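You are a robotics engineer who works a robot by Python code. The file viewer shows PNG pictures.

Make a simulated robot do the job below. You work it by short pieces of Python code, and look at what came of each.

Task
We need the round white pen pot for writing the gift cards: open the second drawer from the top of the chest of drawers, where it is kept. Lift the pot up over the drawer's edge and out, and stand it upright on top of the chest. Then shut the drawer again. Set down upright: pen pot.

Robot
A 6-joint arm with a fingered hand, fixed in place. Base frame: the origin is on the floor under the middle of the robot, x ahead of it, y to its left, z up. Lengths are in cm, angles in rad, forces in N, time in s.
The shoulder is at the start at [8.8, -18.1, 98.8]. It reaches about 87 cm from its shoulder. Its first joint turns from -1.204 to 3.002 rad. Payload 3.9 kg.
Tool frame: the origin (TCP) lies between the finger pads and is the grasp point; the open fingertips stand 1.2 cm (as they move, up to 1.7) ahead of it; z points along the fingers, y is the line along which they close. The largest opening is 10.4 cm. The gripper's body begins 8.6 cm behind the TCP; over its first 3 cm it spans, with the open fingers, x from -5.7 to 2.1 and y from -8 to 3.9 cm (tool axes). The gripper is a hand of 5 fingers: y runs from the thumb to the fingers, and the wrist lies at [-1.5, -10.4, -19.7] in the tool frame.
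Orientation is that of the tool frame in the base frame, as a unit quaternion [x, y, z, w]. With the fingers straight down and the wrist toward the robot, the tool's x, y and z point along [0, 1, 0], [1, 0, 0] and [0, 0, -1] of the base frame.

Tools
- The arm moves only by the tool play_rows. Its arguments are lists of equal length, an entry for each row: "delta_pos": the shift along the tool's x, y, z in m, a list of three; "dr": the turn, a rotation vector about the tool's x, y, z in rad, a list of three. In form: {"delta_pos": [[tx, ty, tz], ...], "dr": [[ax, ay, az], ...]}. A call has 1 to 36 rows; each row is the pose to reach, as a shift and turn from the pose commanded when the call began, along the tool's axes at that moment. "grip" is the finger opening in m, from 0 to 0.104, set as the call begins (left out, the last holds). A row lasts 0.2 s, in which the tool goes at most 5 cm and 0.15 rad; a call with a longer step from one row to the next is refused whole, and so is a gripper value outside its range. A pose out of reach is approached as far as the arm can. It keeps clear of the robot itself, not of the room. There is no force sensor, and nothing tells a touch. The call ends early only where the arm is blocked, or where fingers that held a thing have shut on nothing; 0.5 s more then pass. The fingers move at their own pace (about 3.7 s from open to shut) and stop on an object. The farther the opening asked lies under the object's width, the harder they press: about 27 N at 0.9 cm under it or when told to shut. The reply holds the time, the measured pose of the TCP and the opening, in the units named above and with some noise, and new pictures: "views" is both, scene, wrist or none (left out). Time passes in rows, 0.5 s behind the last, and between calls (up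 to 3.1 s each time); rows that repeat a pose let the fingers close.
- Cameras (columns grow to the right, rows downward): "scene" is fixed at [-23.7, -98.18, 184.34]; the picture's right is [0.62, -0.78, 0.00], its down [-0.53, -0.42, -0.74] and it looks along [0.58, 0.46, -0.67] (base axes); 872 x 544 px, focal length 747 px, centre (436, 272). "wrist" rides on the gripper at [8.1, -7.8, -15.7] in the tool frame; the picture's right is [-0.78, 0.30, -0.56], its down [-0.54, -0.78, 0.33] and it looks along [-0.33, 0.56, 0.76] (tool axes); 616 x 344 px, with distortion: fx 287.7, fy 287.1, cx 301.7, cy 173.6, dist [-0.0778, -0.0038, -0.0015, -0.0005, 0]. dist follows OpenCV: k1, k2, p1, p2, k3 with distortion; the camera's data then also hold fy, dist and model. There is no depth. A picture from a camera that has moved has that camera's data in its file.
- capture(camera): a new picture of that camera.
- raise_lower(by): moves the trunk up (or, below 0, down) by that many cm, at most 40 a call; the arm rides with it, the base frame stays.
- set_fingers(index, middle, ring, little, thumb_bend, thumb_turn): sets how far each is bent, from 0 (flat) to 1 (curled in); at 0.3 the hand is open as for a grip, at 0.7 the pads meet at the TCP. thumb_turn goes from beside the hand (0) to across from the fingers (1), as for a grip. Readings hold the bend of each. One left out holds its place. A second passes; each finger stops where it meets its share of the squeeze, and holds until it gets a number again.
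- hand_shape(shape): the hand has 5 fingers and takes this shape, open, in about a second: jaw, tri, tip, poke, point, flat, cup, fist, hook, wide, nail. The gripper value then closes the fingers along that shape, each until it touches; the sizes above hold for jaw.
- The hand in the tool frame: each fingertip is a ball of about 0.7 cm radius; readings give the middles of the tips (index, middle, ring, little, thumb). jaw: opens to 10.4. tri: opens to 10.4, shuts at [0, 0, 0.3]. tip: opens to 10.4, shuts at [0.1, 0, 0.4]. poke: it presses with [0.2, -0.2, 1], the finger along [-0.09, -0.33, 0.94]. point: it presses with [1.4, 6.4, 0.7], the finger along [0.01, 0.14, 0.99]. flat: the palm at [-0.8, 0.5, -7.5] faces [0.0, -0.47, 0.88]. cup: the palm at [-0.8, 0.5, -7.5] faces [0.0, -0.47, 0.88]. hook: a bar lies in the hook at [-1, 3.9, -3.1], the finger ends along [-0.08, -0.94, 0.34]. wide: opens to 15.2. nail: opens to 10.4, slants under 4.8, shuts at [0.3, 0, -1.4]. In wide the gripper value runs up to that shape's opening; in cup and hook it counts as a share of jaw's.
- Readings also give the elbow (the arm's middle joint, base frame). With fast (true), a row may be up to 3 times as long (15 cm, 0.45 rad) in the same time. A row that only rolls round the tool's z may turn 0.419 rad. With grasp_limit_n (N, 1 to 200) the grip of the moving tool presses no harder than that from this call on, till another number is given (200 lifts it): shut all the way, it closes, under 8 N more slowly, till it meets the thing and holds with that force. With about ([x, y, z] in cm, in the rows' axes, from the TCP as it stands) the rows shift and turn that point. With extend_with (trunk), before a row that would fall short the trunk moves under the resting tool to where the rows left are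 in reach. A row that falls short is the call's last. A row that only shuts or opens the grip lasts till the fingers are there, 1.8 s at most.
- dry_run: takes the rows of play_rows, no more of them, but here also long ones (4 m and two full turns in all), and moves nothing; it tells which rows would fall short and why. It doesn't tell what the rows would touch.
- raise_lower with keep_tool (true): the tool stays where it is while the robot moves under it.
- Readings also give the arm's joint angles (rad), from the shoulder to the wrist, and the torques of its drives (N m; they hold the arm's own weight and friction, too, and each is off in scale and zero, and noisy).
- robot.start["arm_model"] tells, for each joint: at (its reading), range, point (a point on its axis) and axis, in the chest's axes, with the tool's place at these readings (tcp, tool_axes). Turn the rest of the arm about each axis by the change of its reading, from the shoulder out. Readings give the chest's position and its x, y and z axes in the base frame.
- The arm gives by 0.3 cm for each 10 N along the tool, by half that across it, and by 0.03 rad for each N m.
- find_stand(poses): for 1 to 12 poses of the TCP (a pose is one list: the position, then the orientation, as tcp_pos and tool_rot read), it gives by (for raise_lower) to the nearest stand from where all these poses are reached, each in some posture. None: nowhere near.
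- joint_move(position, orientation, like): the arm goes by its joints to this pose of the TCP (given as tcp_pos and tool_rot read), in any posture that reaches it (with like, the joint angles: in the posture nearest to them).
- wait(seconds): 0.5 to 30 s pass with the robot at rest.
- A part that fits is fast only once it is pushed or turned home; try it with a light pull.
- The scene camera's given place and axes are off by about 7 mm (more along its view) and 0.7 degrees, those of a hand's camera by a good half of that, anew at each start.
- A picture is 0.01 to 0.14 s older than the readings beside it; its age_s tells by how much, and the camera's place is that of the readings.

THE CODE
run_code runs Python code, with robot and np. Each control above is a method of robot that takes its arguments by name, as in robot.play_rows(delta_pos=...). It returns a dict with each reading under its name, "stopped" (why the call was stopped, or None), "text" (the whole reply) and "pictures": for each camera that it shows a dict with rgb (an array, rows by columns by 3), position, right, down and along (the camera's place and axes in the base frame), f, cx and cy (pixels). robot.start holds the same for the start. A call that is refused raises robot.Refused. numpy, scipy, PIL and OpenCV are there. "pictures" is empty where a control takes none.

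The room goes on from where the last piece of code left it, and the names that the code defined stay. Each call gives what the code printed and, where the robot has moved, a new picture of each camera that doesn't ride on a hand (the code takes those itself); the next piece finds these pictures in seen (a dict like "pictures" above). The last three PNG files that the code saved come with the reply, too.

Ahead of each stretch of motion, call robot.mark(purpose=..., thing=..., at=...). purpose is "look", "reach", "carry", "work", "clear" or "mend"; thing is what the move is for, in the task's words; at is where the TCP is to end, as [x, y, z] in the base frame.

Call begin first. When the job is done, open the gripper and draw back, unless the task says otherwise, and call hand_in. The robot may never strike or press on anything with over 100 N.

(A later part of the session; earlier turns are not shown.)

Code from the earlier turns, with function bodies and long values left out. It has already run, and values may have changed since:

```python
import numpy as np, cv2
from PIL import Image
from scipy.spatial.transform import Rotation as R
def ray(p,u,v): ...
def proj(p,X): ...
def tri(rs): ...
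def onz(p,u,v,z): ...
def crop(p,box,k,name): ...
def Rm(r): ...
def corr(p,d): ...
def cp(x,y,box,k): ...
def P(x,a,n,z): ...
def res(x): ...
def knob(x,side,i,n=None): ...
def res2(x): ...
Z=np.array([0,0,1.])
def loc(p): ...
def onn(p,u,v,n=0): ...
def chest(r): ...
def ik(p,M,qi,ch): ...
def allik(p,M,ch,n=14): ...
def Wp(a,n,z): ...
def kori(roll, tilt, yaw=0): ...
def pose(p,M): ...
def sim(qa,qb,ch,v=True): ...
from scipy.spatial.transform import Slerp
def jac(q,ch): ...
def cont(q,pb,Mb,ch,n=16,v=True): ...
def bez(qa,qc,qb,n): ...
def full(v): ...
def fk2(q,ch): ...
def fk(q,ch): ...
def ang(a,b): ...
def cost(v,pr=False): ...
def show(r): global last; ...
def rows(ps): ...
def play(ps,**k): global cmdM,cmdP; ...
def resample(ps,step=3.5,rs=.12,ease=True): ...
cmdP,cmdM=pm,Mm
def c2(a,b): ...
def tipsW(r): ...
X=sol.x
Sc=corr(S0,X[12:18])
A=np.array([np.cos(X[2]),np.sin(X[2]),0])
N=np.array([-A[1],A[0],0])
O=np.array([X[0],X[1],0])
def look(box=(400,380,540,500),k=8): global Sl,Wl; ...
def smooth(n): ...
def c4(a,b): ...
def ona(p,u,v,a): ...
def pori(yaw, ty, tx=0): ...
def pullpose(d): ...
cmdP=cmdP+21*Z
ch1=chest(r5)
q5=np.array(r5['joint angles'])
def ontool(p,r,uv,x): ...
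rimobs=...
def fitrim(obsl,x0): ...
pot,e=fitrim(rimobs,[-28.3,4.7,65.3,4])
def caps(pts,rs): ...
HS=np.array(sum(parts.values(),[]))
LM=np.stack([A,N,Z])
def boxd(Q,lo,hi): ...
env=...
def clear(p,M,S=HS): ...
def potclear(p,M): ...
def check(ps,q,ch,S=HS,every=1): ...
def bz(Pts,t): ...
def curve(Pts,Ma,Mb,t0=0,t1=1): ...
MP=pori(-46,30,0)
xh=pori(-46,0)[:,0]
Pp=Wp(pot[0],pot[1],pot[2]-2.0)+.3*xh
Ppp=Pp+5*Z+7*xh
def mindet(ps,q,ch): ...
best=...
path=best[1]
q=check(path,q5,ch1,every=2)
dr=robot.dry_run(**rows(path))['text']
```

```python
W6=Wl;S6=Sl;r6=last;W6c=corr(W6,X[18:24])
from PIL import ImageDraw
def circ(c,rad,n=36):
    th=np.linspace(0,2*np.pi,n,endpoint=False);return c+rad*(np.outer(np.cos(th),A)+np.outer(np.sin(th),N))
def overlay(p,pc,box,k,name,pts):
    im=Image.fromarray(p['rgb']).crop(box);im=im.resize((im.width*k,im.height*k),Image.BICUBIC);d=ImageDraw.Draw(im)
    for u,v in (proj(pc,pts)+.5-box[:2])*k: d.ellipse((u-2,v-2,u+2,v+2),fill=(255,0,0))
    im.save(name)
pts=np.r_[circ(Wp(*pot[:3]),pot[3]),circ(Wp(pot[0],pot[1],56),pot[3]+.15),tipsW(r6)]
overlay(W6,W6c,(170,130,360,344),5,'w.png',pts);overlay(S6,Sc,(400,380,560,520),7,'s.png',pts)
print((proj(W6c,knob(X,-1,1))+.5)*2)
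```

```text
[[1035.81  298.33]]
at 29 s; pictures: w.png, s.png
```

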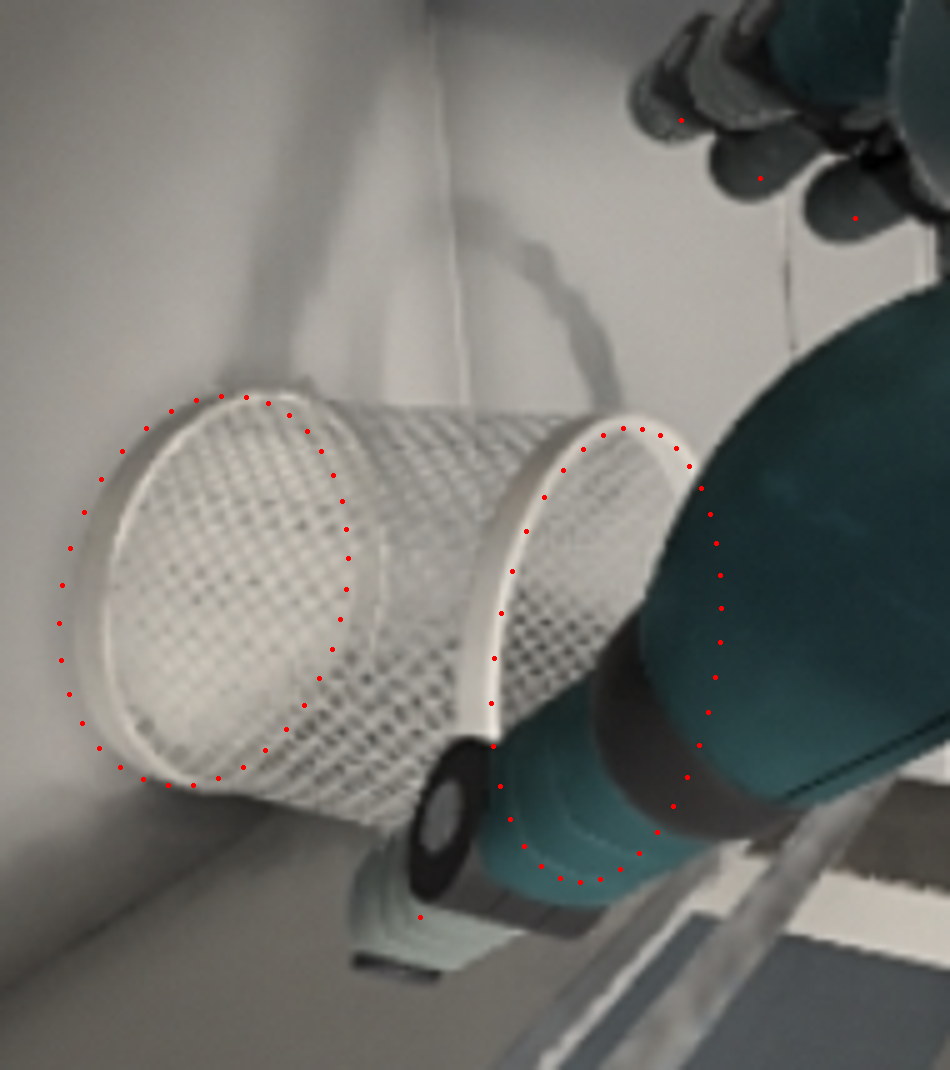

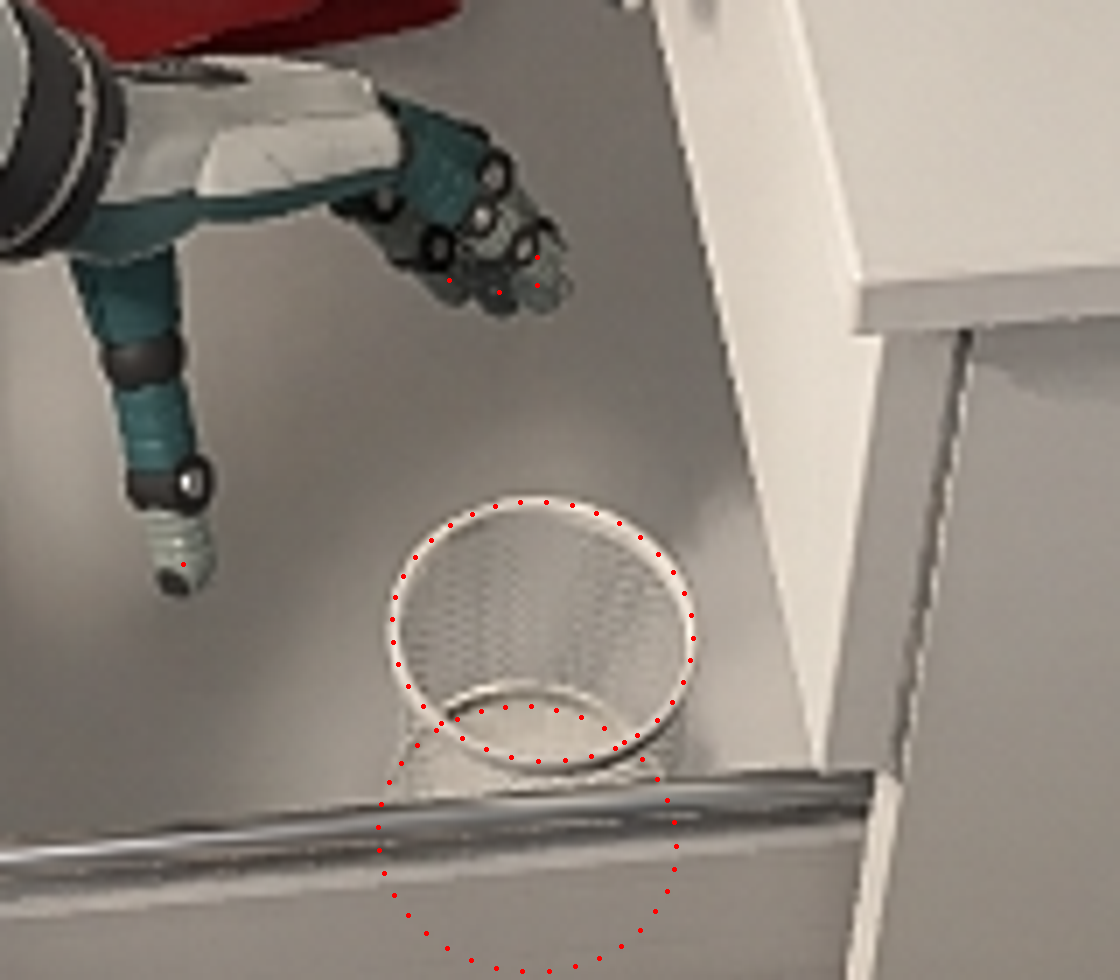

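```python
c5=lambda a,b:cp(a,b,(170,130),5)
pot,e=fitrim(rimobs+[(W6c,c5(a,b),1.) for a,b in [(492,710),(497,600),(520,525),(565,458),(625,422),(680,445)]],pot);print(pot,e)
bot,e=fitrim([(W6c,c5(a,b),1.) for a,b in [(265,396),(195,425),(140,490),(108,590),(108,680),(145,762),(330,420),(385,560)]]+[(Sc,cp(a,b,(445,440),14),1.) for a,b in [(300,556),(420,527),(540,553)]],[-28.8,4.7,57.3,3.96]);print(bot,e)
th=np.linspace(0,6.28,360)
for z in (56,56.3,56.6):print(z,((proj(W6c,circ(Wp(pot[0],pot[1],z),4.1,360))+.5-[170,130])*5)[:,0].min(),'seen 72')
Pp=Wp(pot[0],pot[1],pot[2]-2.1)+.3*xh
ps=[(bz([Ppp,Pp+2.2*Z+2.2*xh,Pp],t),MP) for t in smooth(7)]
print([min(clear(*p).values()) for p in ps],[min(v[0] for v in potclear(*p).values()) for p in ps])
r=play(ps);look((400,380,560,520),7)
```

```text
[-28.84   4.78  65.95   3.97] [ 0.03 -0.04 -0.06 -0.01  0.01 -0.02  0.04  0.06 -0.01 -0.08 -0.04 -0.03 -0.01 -0.06 -0.06  0.01  0.1  -0.04  0.07  0.09  0.04  0.05  0.08]
[-28.88   4.71  57.09   4.09] [ 0.04  0.01 -0.01 -0.05 -0.02  0.04 -0.02 -0.02 -0.03  0.04 -0.02]
56 60.248119373131885 seen 72
56.3 70.57403977977714 seen 72
56.6 81.02870947034603 seen 72
[3.1, 2.6, 2.5, 2.3, 1.6, 1.1, 0.9] [4.0, 2.8, 1.5, 0.8, 0.6, 0.4, 0.2]
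t 31.0 stopped None loc [-28.46   5.02  63.96] err [0.09 0.13 0.11] angerr 0.005 open 10.21
 q [0.082, 0.471, 0.0, 1.094, -0.098, -0.489, 0.056] tau [8.21, 10.41, -0.51, 4.59, -0.72, 0.76, -0.03]
 bend [0.31, 0.3, 0.3, 0.34, 0.3, 0.97] tips [[0.58, 5.75, 0.24], [-1.15, 5.9, 0.44], [-2.77, 5.97, -0.04], [-4.17, 5.36, -1.7], [0.06, -5.96, 0.21]]
at 31 s; pictures: scene, w.png, s.png
```

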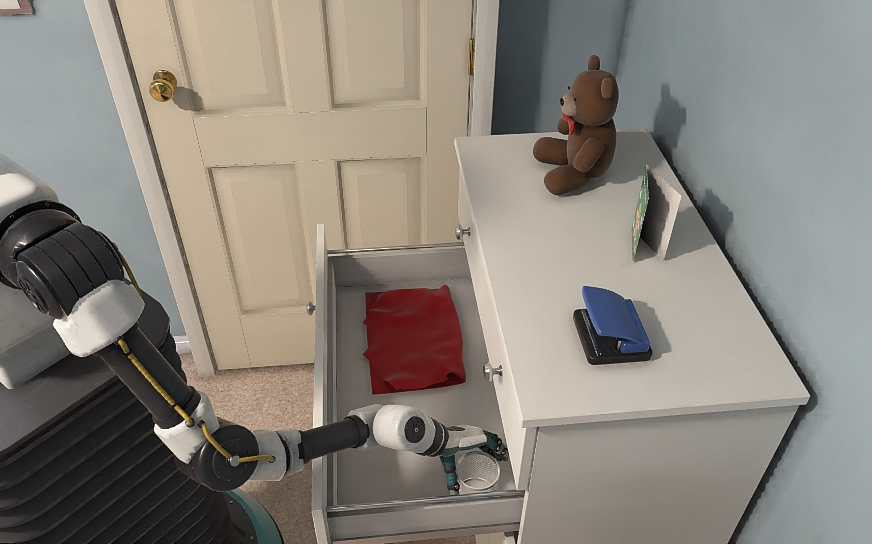

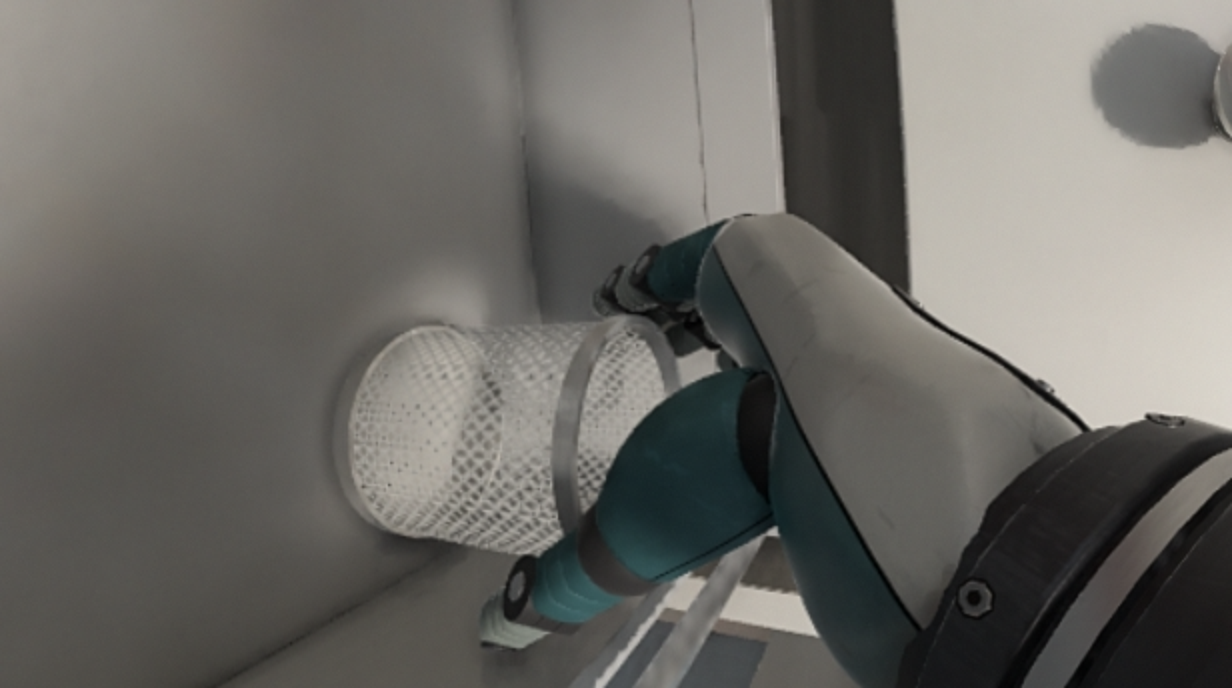

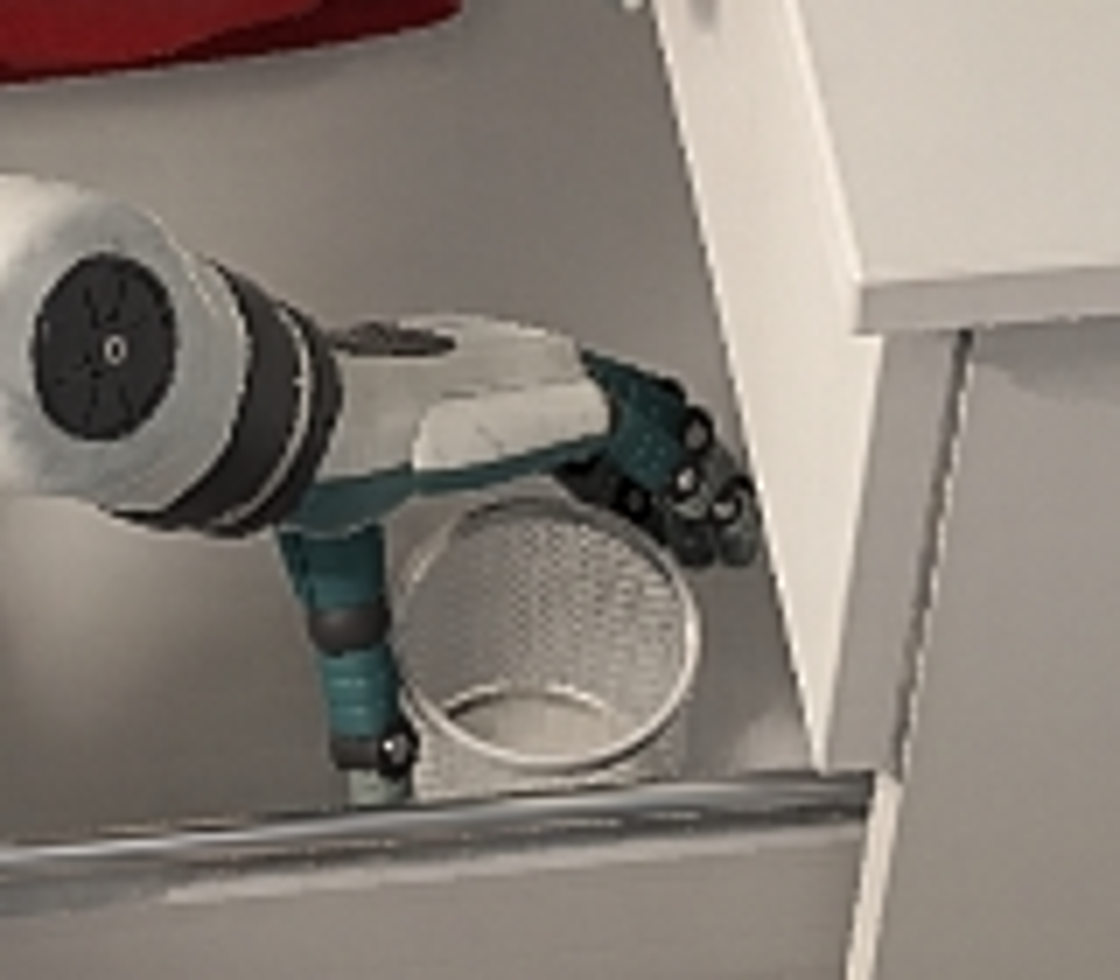

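```python
r=play([(cmdP,cmdM)],grip=0.068,grasp_limit_n=12);look((400,380,560,520),7)
pts=np.r_[circ(Wp(*pot[:3]),pot[3]),circ(Wp(*bot[:3]),bot[3]),tipsW(r)]
overlay(Wl,corr(Wl,X[18:24]),(150,120,360,334),5,'w.png',pts);overlay(Sl,Sc,(400,380,560,520),7,'s.png',pts)
```

```text
t 32.3 stopped None loc [-28.47   5.01  63.98] err [0.09 0.12 0.13] angerr 0.005 open 7.43
 q [0.082, 0.471, 0.0, 1.094, -0.098, -0.489, 0.058] tau [8.01, 9.91, -0.49, 4.52, -0.74, 0.58, 0.02]
 bend [0.42, 0.42, 0.46, 0.47, 0.42, 0.99] tips [[0.62, 4.25, 0.35], [-1.12, 4.3, 0.38], [-2.75, 3.9, 0.11], [-4.27, 3.65, -1.05], [-0.01, -4.35, 0.28]]
at 32 s; pictures: scene, w.png, s.png
```

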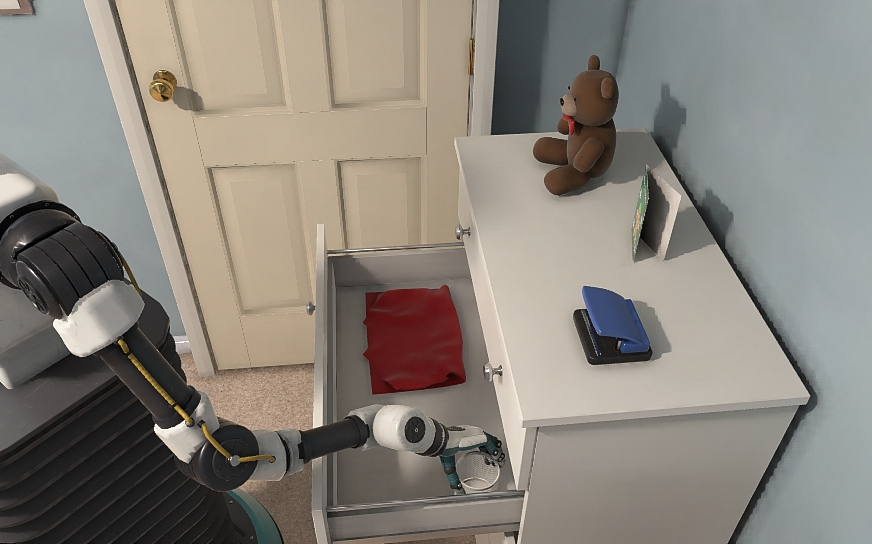

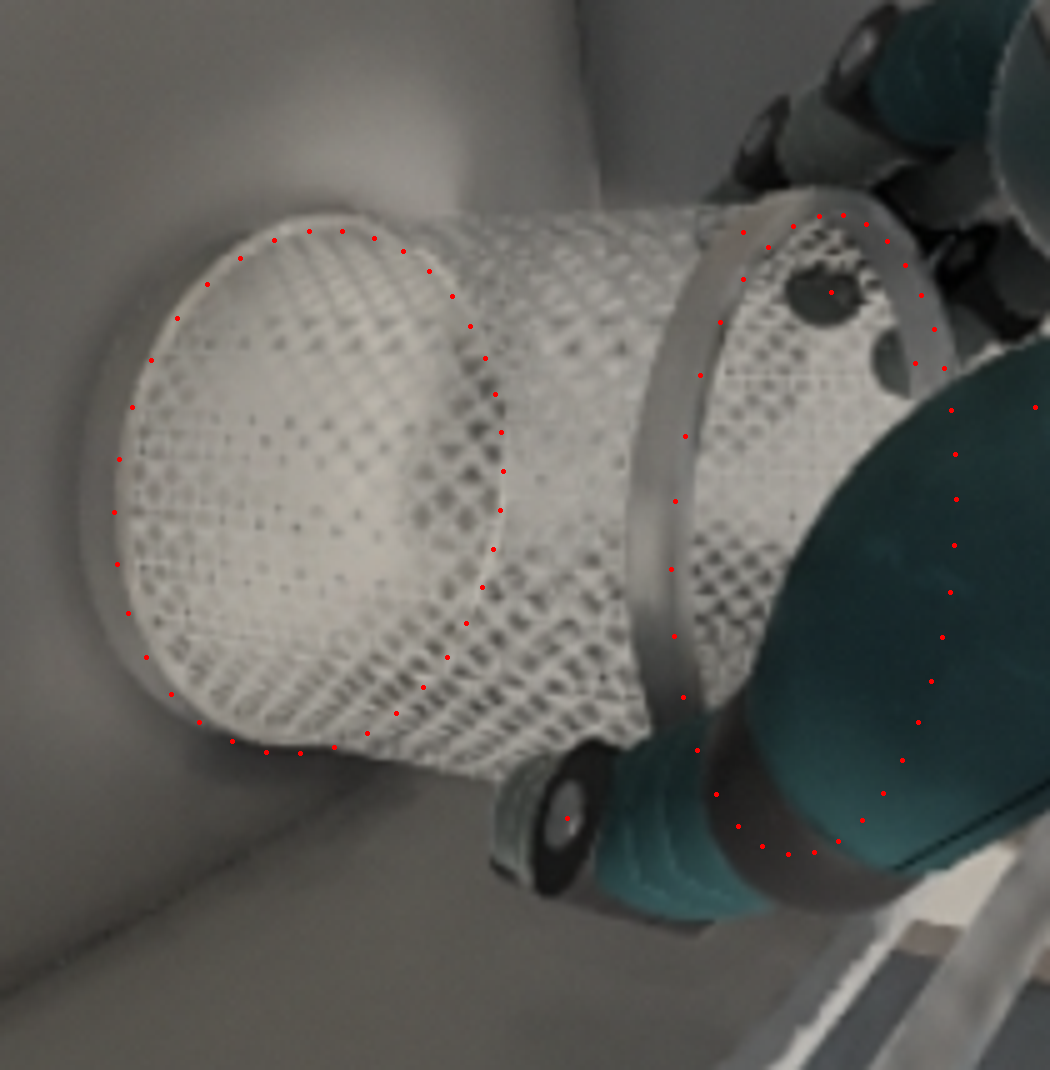

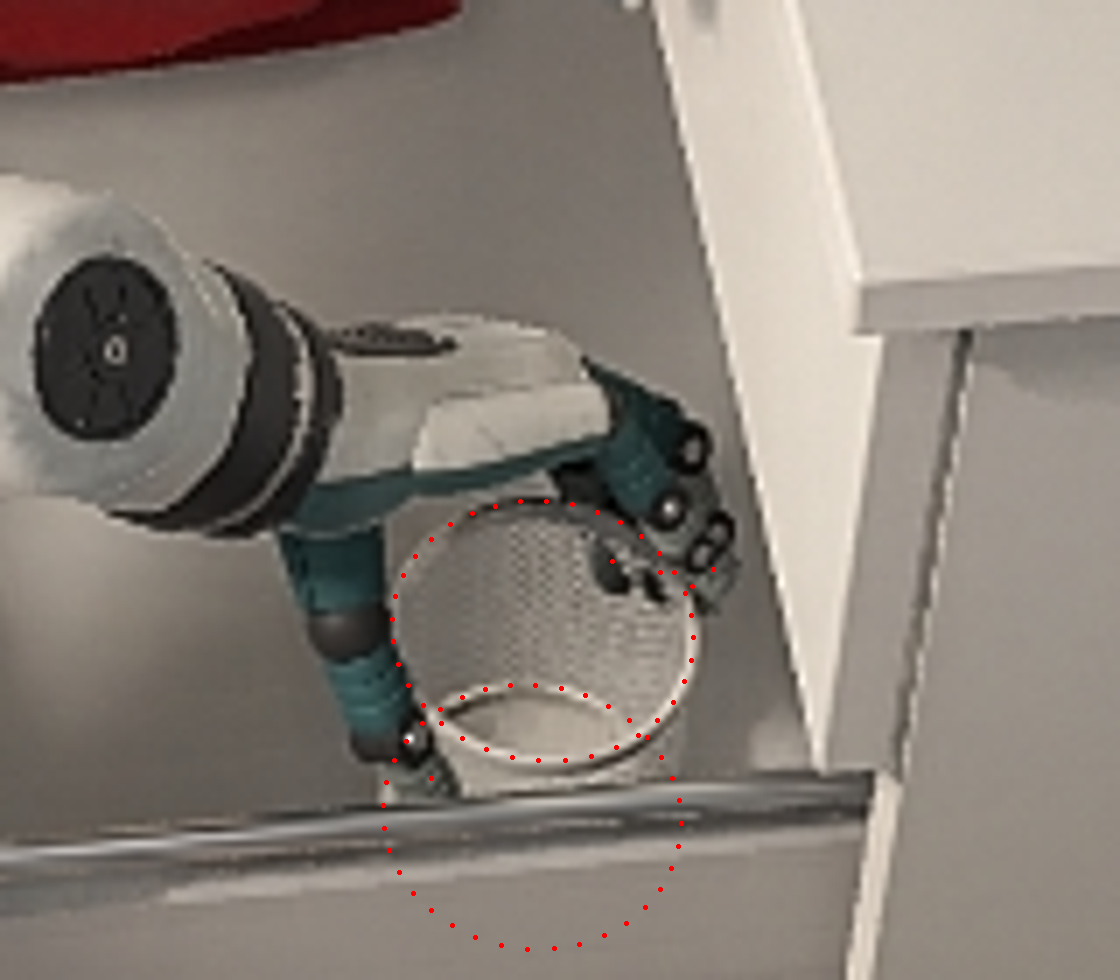

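```python
W7=Wl;r7=last;q7=np.array(r7['joint angles']);ch1=chest(r7)
Mg=Rm(r7);pg=np.array(r7['tcp_pos'])
PotW=np.r_[circ(Wp(pot[0],pot[1],56.35),4.1,16),circ(Wp(pot[0],pot[1],61),4.1,16),circ(Wp(*pot[:3]),4.1,16)]
PotT=(PotW-pg)@Mg
HS2=np.r_[HS,np.c_[PotT,np.zeros(len(PotT))]]
TOP=X[7];hz=pg[2]-56.35
MT=pori(-55,30);Ppl=Wp(-4,-10,TOP+hz)
seg1=[bz([Pp,Pp+2.5*Z+1*N+.7*A,Wp(-24.5,12.5,68),Wp(-20,14,78)],t) for t in np.linspace(0,1,30)]
seg2=[bz([Wp(-20,14,78),Wp(-14.5,15.8,90),Wp(-8,14,107),Wp(-6,3,107.5)],t) for t in np.linspace(0,1,50)][1:]
seg3=[bz([Wp(-6,3,107.5),Wp(-5,-3,107.8),Wp(-4,-10,107.8),Ppl+2*Z],t) for t in np.linspace(0,1,25)][1:]
sl=Slerp([0,1],R.from_matrix([MP,MT]));PP=seg1+seg2+seg3
dense=[(p,sl(np.clip((i-29)/55,0,1)).as_matrix()) for i,p in enumerate(PP)]
def resample2(ps,step,rs,up=(.2,.4,.6,.8),dn=(.75,.5,.25)):
    Pq=np.array([p for p,M in ps]);Ms=[M for p,M in ps]
    d=np.maximum(np.linalg.norm(np.diff(Pq,axis=0),axis=1)/step,[ang(a,b)/rs for a,b in zip(Ms,Ms[1:])])+1e-6
    S=np.r_[0,np.cumsum(d)];n=max(0,int(np.ceil(S[-1]-sum(up)-sum(dn))))
    w=np.r_[up,np.ones(n),dn]
    T=np.minimum(np.cumsum(w)/w.sum()*S[-1],S[-1]);sl=Slerp(S,R.from_matrix(Ms))
    return [(np.array([np.interp(t,S,Pq[:,k]) for k in range(3)]),sl(t).as_matrix()) for t in T]
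carry=resample2(dense,3.2,.1)
check(carry,q7,ch1,HS2);print(len(carry),robot.dry_run(**rows(carry+[(Ppl,MT)]))['text'])
```

```text
[-28.43   5.28  64.38] [ 0.07  0.47  0.    1.12 -0.09 -0.5   0.05] e0.0 det-0.58 arm7 side 1.1
[-27.94   6.08  65.24] [ 0.04  0.47  0.    1.19 -0.1  -0.55  0.07] e0.0 det-0.64 arm8 side 1.6
[-27.11   7.38  66.37] [-0.    0.47  0.    1.29 -0.12 -0.61  0.1 ] e0.0 det-0.70 arm8 side 2.4
[-25.92   9.06  67.87] [-0.04  0.46  0.    1.41 -0.14 -0.7   0.12] e0.0 det-0.75 arm9 topdr 3.0
[-24.39  10.89  69.98] [-0.08  0.44  0.    1.54 -0.16 -0.8   0.12] e0.0 det-0.79 arm10 topdr 4.2
[-22.87  12.33  72.38] [-0.09  0.42  0.    1.65 -0.17 -0.9   0.1 ] e0.0 det-0.80 arm12 knob 5.1
[-21.43  13.35  75.03] [-0.09  0.4   0.    1.76 -0.17 -1.    0.07] e0.0 det-0.79 arm13 knob 4.2
[-20.07  13.97  77.84] [-0.06  0.38  0.    1.84 -0.17 -1.11  0.04] e0.0 det-0.77 arm15 knob 4.1
[-18.77  14.34  80.73] [-0.02  0.35  0.    1.91 -0.18 -1.22  0.  ] e0.0 det-0.75 arm16 knob 4.6
[-17.49  14.55  83.64] [ 0.04  0.32  0.    1.96 -0.19 -1.32 -0.04] e0.0 det-0.73 arm16 knob 5.6
[-16.22  14.6   86.56] [ 0.11  0.29  0.    1.99 -0.21 -1.42 -0.09] e0.0 det-0.73 arm16 knob 7.0
[-14.96  14.5   89.49] [ 0.2   0.25  0.    2.01 -0.23 -1.51 -0.14] e0.0 det-0.73 arm16 top 6.9
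[-13.71  14.22  92.4 ] [ 0.29  0.22  0.    2.01 -0.26 -1.6  -0.18] e0.0 det-0.75 arm15 top 6.8
[-12.46  13.73  95.29] [ 0.39  0.18  0.    1.99 -0.29 -1.67 -0.23] e0.0 det-0.79 arm15 top 6.6
[-11.22  12.98  98.13] [ 0.49  0.16  0.    1.95 -0.32 -1.72 -0.27] e0.0 det-0.84 arm16 top 7.2
[ -9.98  11.91 100.86] [ 0.6   0.14  0.    1.89 -0.35 -1.76 -0.29] e0.0 det-0.92 arm17 top 6.8
[ -8.76  10.41 103.39] [ 0.7   0.13  0.    1.81 -0.37 -1.78 -0.31] e0.0 det-1.02 arm18 top 5.4
[ -7.61   8.36 105.53] [ 0.8   0.13  0.    1.7  -0.37 -1.77 -0.31] e0.0 det-1.15 arm20 top 4.6
[ -6.64   5.72 106.99] [ 0.89  0.15  0.    1.57 -0.36 -1.73 -0.29] e0.0 det-1.29 arm22 top 4.8
[ -5.95   2.67 107.52] [ 0.96  0.17  0.    1.42 -0.35 -1.66 -0.27] e0.0 det-1.40 arm24 top 5.3
[ -5.44  -0.48 107.61] [ 1.04  0.19  0.    1.25 -0.34 -1.57 -0.25] e0.0 det-1.46 arm26 top 5.4
[ -4.95  -3.62 107.54] [ 1.13  0.21  0.    1.06 -0.33 -1.46 -0.23] e0.0 det-1.43 arm25 top 5.3
[ -4.48  -6.74 107.11] [ 1.23  0.22  0.    0.82 -0.34 -1.32 -0.21] e0.0 det-1.22 arm24 top 4.9
[ -4.16  -8.91 106.19] [ 1.32  0.23  0.    0.6  -0.36 -1.19 -0.18] e0.0 det-0.89 arm24 top 3.9
[ -4.02  -9.87 104.97] [ 1.37  0.24  0.    0.46 -0.38 -1.1  -0.15] e0.0 det-0.63 arm23 top 2.7
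[ -4.   -10.   104.18] [ 1.37  0.24  0.    0.43 -0.38 -1.07 -0.14] e0.0 det-0.58 arm23 top 1.9
26 every row is in reach
fingertips at the last pose, as now bent (base frame): [[75.1, -48.8, 101.5], [75.0, -50.2, 102.4], [74.2, -51.3, 103.5], [73.9, -52.0, 105.2], [66.5, -47.7, 101.9]]
at 32 s; pictures: scene
```

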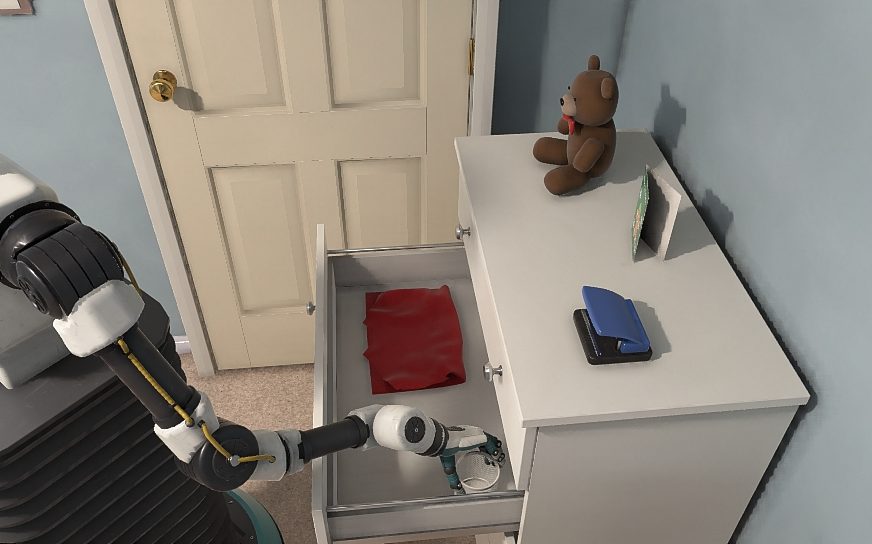

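```python
MT=MP;Ppl=Wp(-6,-9.5,TOP+hz)
seg2=[bz([Wp(-20,14,78),Wp(-14.5,15.8,90),Wp(-9,14,107),Wp(-7.3,3,107.5)],t) for t in np.linspace(0,1,50)][1:]
seg3=[bz([Wp(-7.3,3,107.5),Wp(-6.5,-3,107.8),Wp(-6,-9.5,107.8),Ppl+2*Z],t) for t in np.linspace(0,1,25)][1:]
carry=resample2([(p,MP) for p in seg1+seg2+seg3],3.2,.1)
check(carry,q7,ch1,HS2,every=4);print(clear(Ppl,MP,HS2))
dr=robot.dry_run(**rows(carry+[(Ppl,MT)]))['text'];print(dr)
if dr.startswith('every'):
    robot.mark(purpose='carry',thing='pen pot',at=Ppl.tolist())
    r=play(carry);look()
    ringT=(np.r_[circ(Wp(*pot[:3]),pot[3]),circ(Wp(*bot[:3]),bot[3])]-pg)@Mg
    pts=ringT@Rm(r).T+r['tcp_pos']
    overlay(Wl,corr(Wl,X[18:24]),(150,120,360,334),5,'w.png',pts);overlay(Sl,Sc,(470,170,630,310),7,'s.png',pts)
```

```text
[-28.43   5.28  64.37] [ 0.07  0.47  0.    1.11 -0.09 -0.5   0.05] e0.0 det-0.58 arm7 side 1.1
[-24.45  10.82  69.89] [-0.08  0.44  0.    1.53 -0.16 -0.79  0.12] e0.0 det-0.79 arm10 topdr 4.2
[-18.9   14.31  80.45] [-0.03  0.36  0.    1.9  -0.17 -1.2  -0.  ] e0.0 det-0.74 arm16 knob 4.6
[-14.17  14.26  92.07] [ 0.25  0.26  0.    2.04 -0.2  -1.58 -0.19] e0.0 det-0.70 arm15 top 6.8
[ -9.77  10.59 103.14] [ 0.65  0.2   0.    1.9  -0.24 -1.79 -0.35] e0.0 det-0.89 arm18 top 5.5
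[ -6.91  -0.12 107.61] [ 0.97  0.26  0.    1.4  -0.17 -1.6  -0.38] e0.0 det-1.35 arm25 top 5.4
[ -6.01  -9.38 104.96] [ 1.21  0.3   0.    0.8  -0.16 -1.22 -0.39] e0.0 det-1.07 arm22 top 2.7
[ -6.    -9.5  104.18] [ 1.2   0.3   0.    0.78 -0.16 -1.2  -0.39] e0.0 det-1.06 arm21 top 1.9
{'topdr': 1.5, 'top': -0.1, 'knob': 15.1, 'side': 36.0, 'front': 43.1, 'punch': 6.7}
every row is in reach
fingertips at the last pose, as now bent (base frame): [[73.4, -49.1, 101.5], [73.4, -50.6, 102.4], [72.9, -51.8, 103.4], [72.7, -52.5, 105.2], [64.7, -49.4, 101.9]]
t 38.4 stopped None loc [ -5.95  -9.54 104.2 ] err [0.06 0.01 0.02] angerr 0.002 open 7.38
 q [1.185, 0.3, 0.0, 0.831, -0.161, -1.223, -0.386] tau [20.9, 3.52, -0.51, 6.66, -0.97, 0.91, -0.01]
 bend [0.42, 0.42, 0.46, 0.46, 0.42, 0.99] tips [[0.62, 4.25, 0.35], [-1.12, 4.3, 0.38], [-2.75, 3.9, 0.11], [-4.18, 3.96, -1.06], [0.1, -4.34, 0.3]]
at 38 s; pictures: scene, w.png, s.png
```

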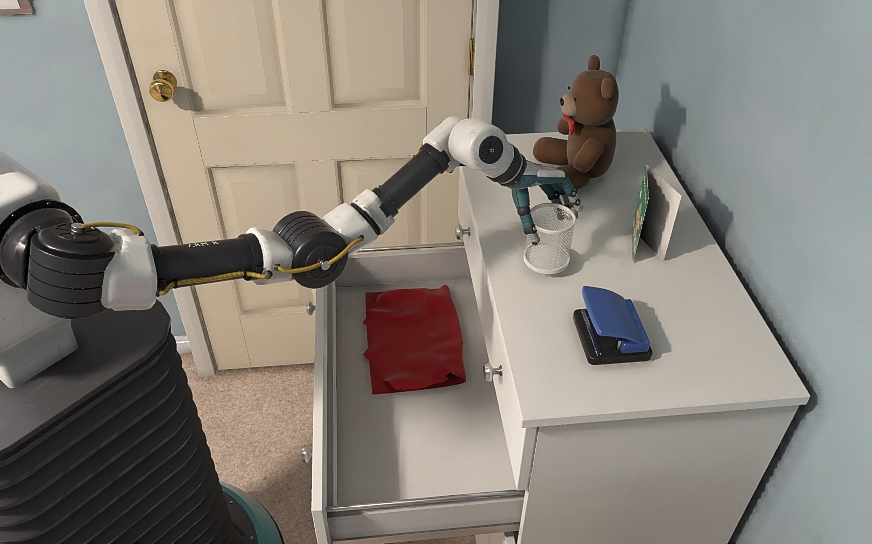

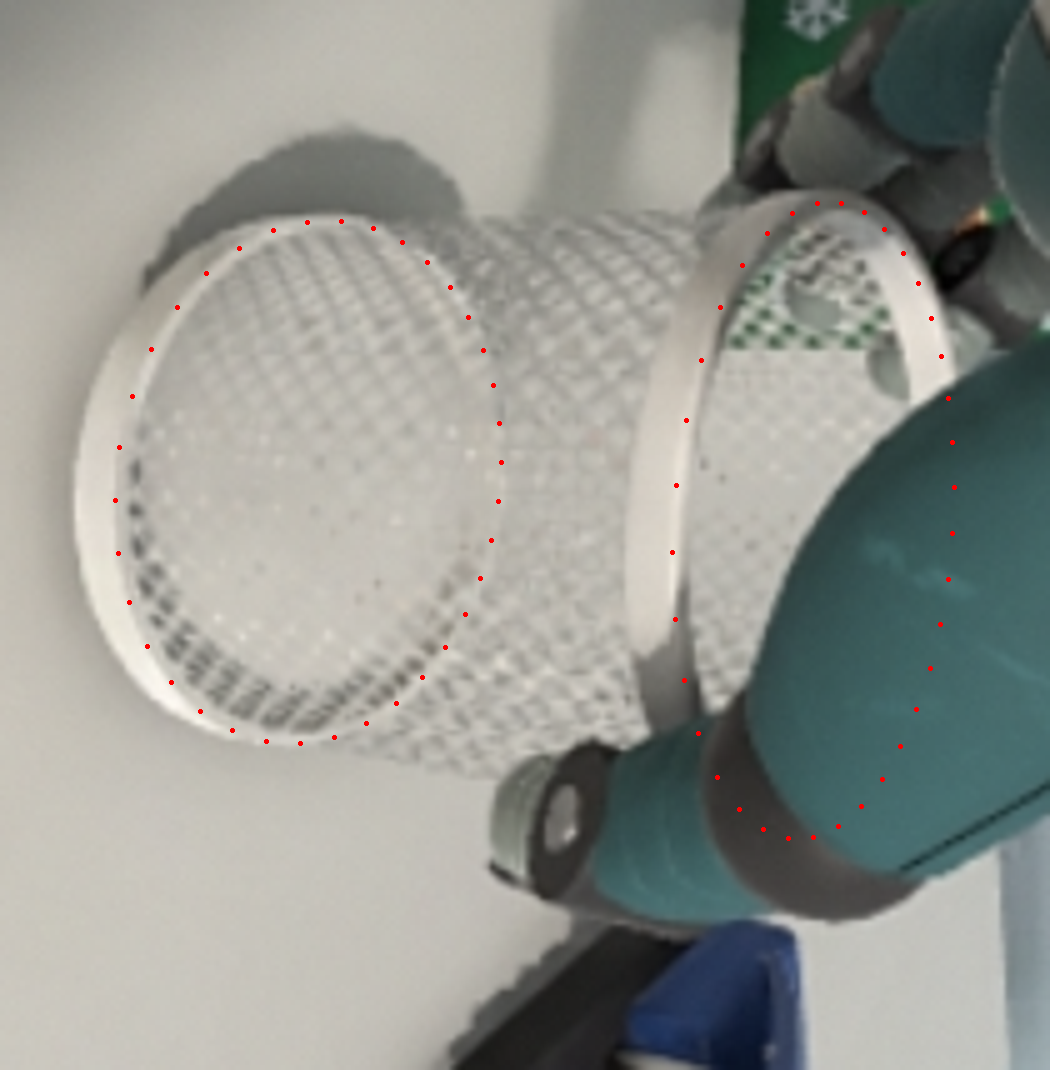

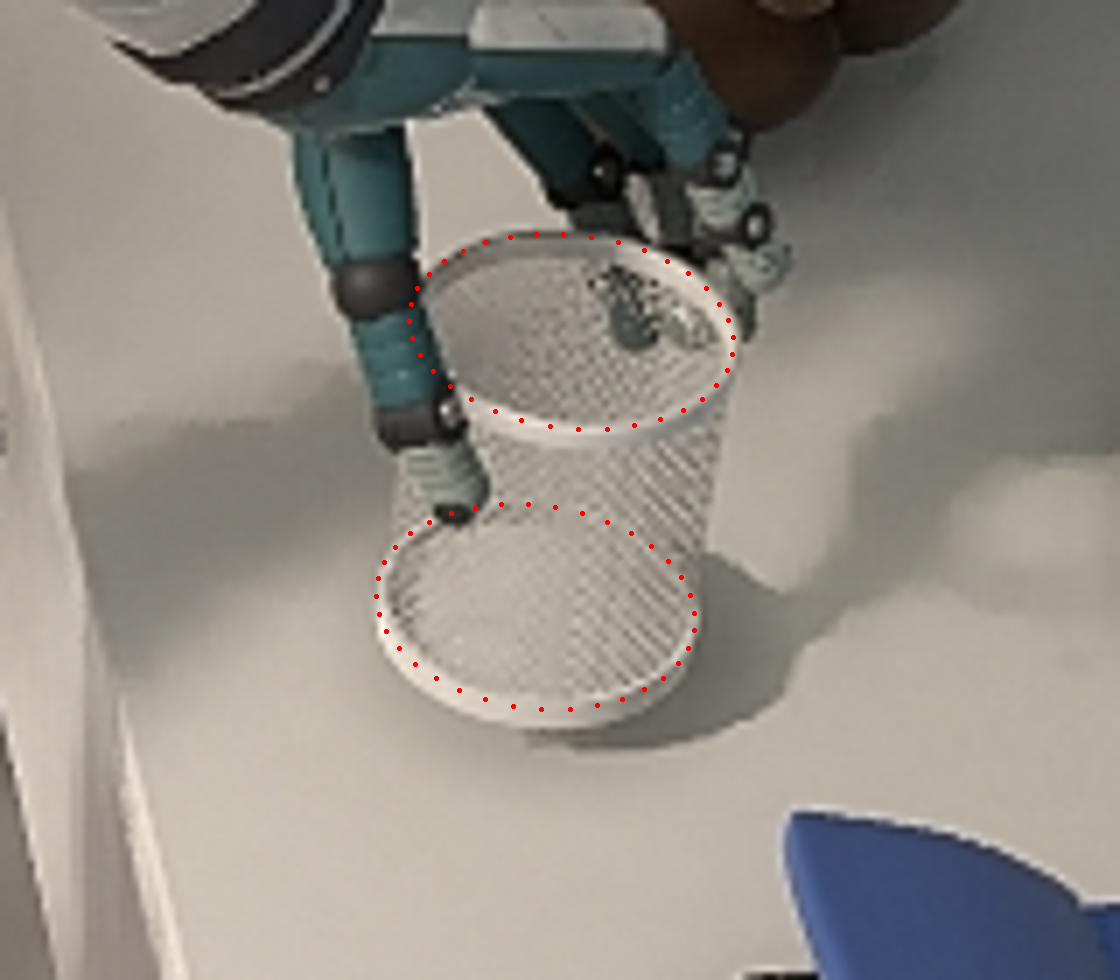

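```python
p0=cmdP.copy()
r=play([(p0-Z*d,MP) for d in (.6,1.2,1.7,2.0,2.2)]);look((470,170,630,310),7)
```

```text
t 39.7 stopped None loc [ -5.98  -9.46 102.58] err [-0.02  0.04  0.6 ] angerr 0.006 open 7.38
 q [1.155, 0.298, 0.0, 0.824, -0.161, -1.187, -0.372] tau [15.91, 2.36, -0.47, 4.27, -0.51, 0.09, 0.15]
 bend [0.42, 0.42, 0.46, 0.46, 0.42, 0.99] tips [[0.62, 4.25, 0.35], [-1.12, 4.3, 0.38], [-2.75, 3.9, 0.11], [-4.18, 3.96, -1.06], [-0.04, -4.37, 0.39]]
at 40 s; pictures: scene, w.png, s.png
```

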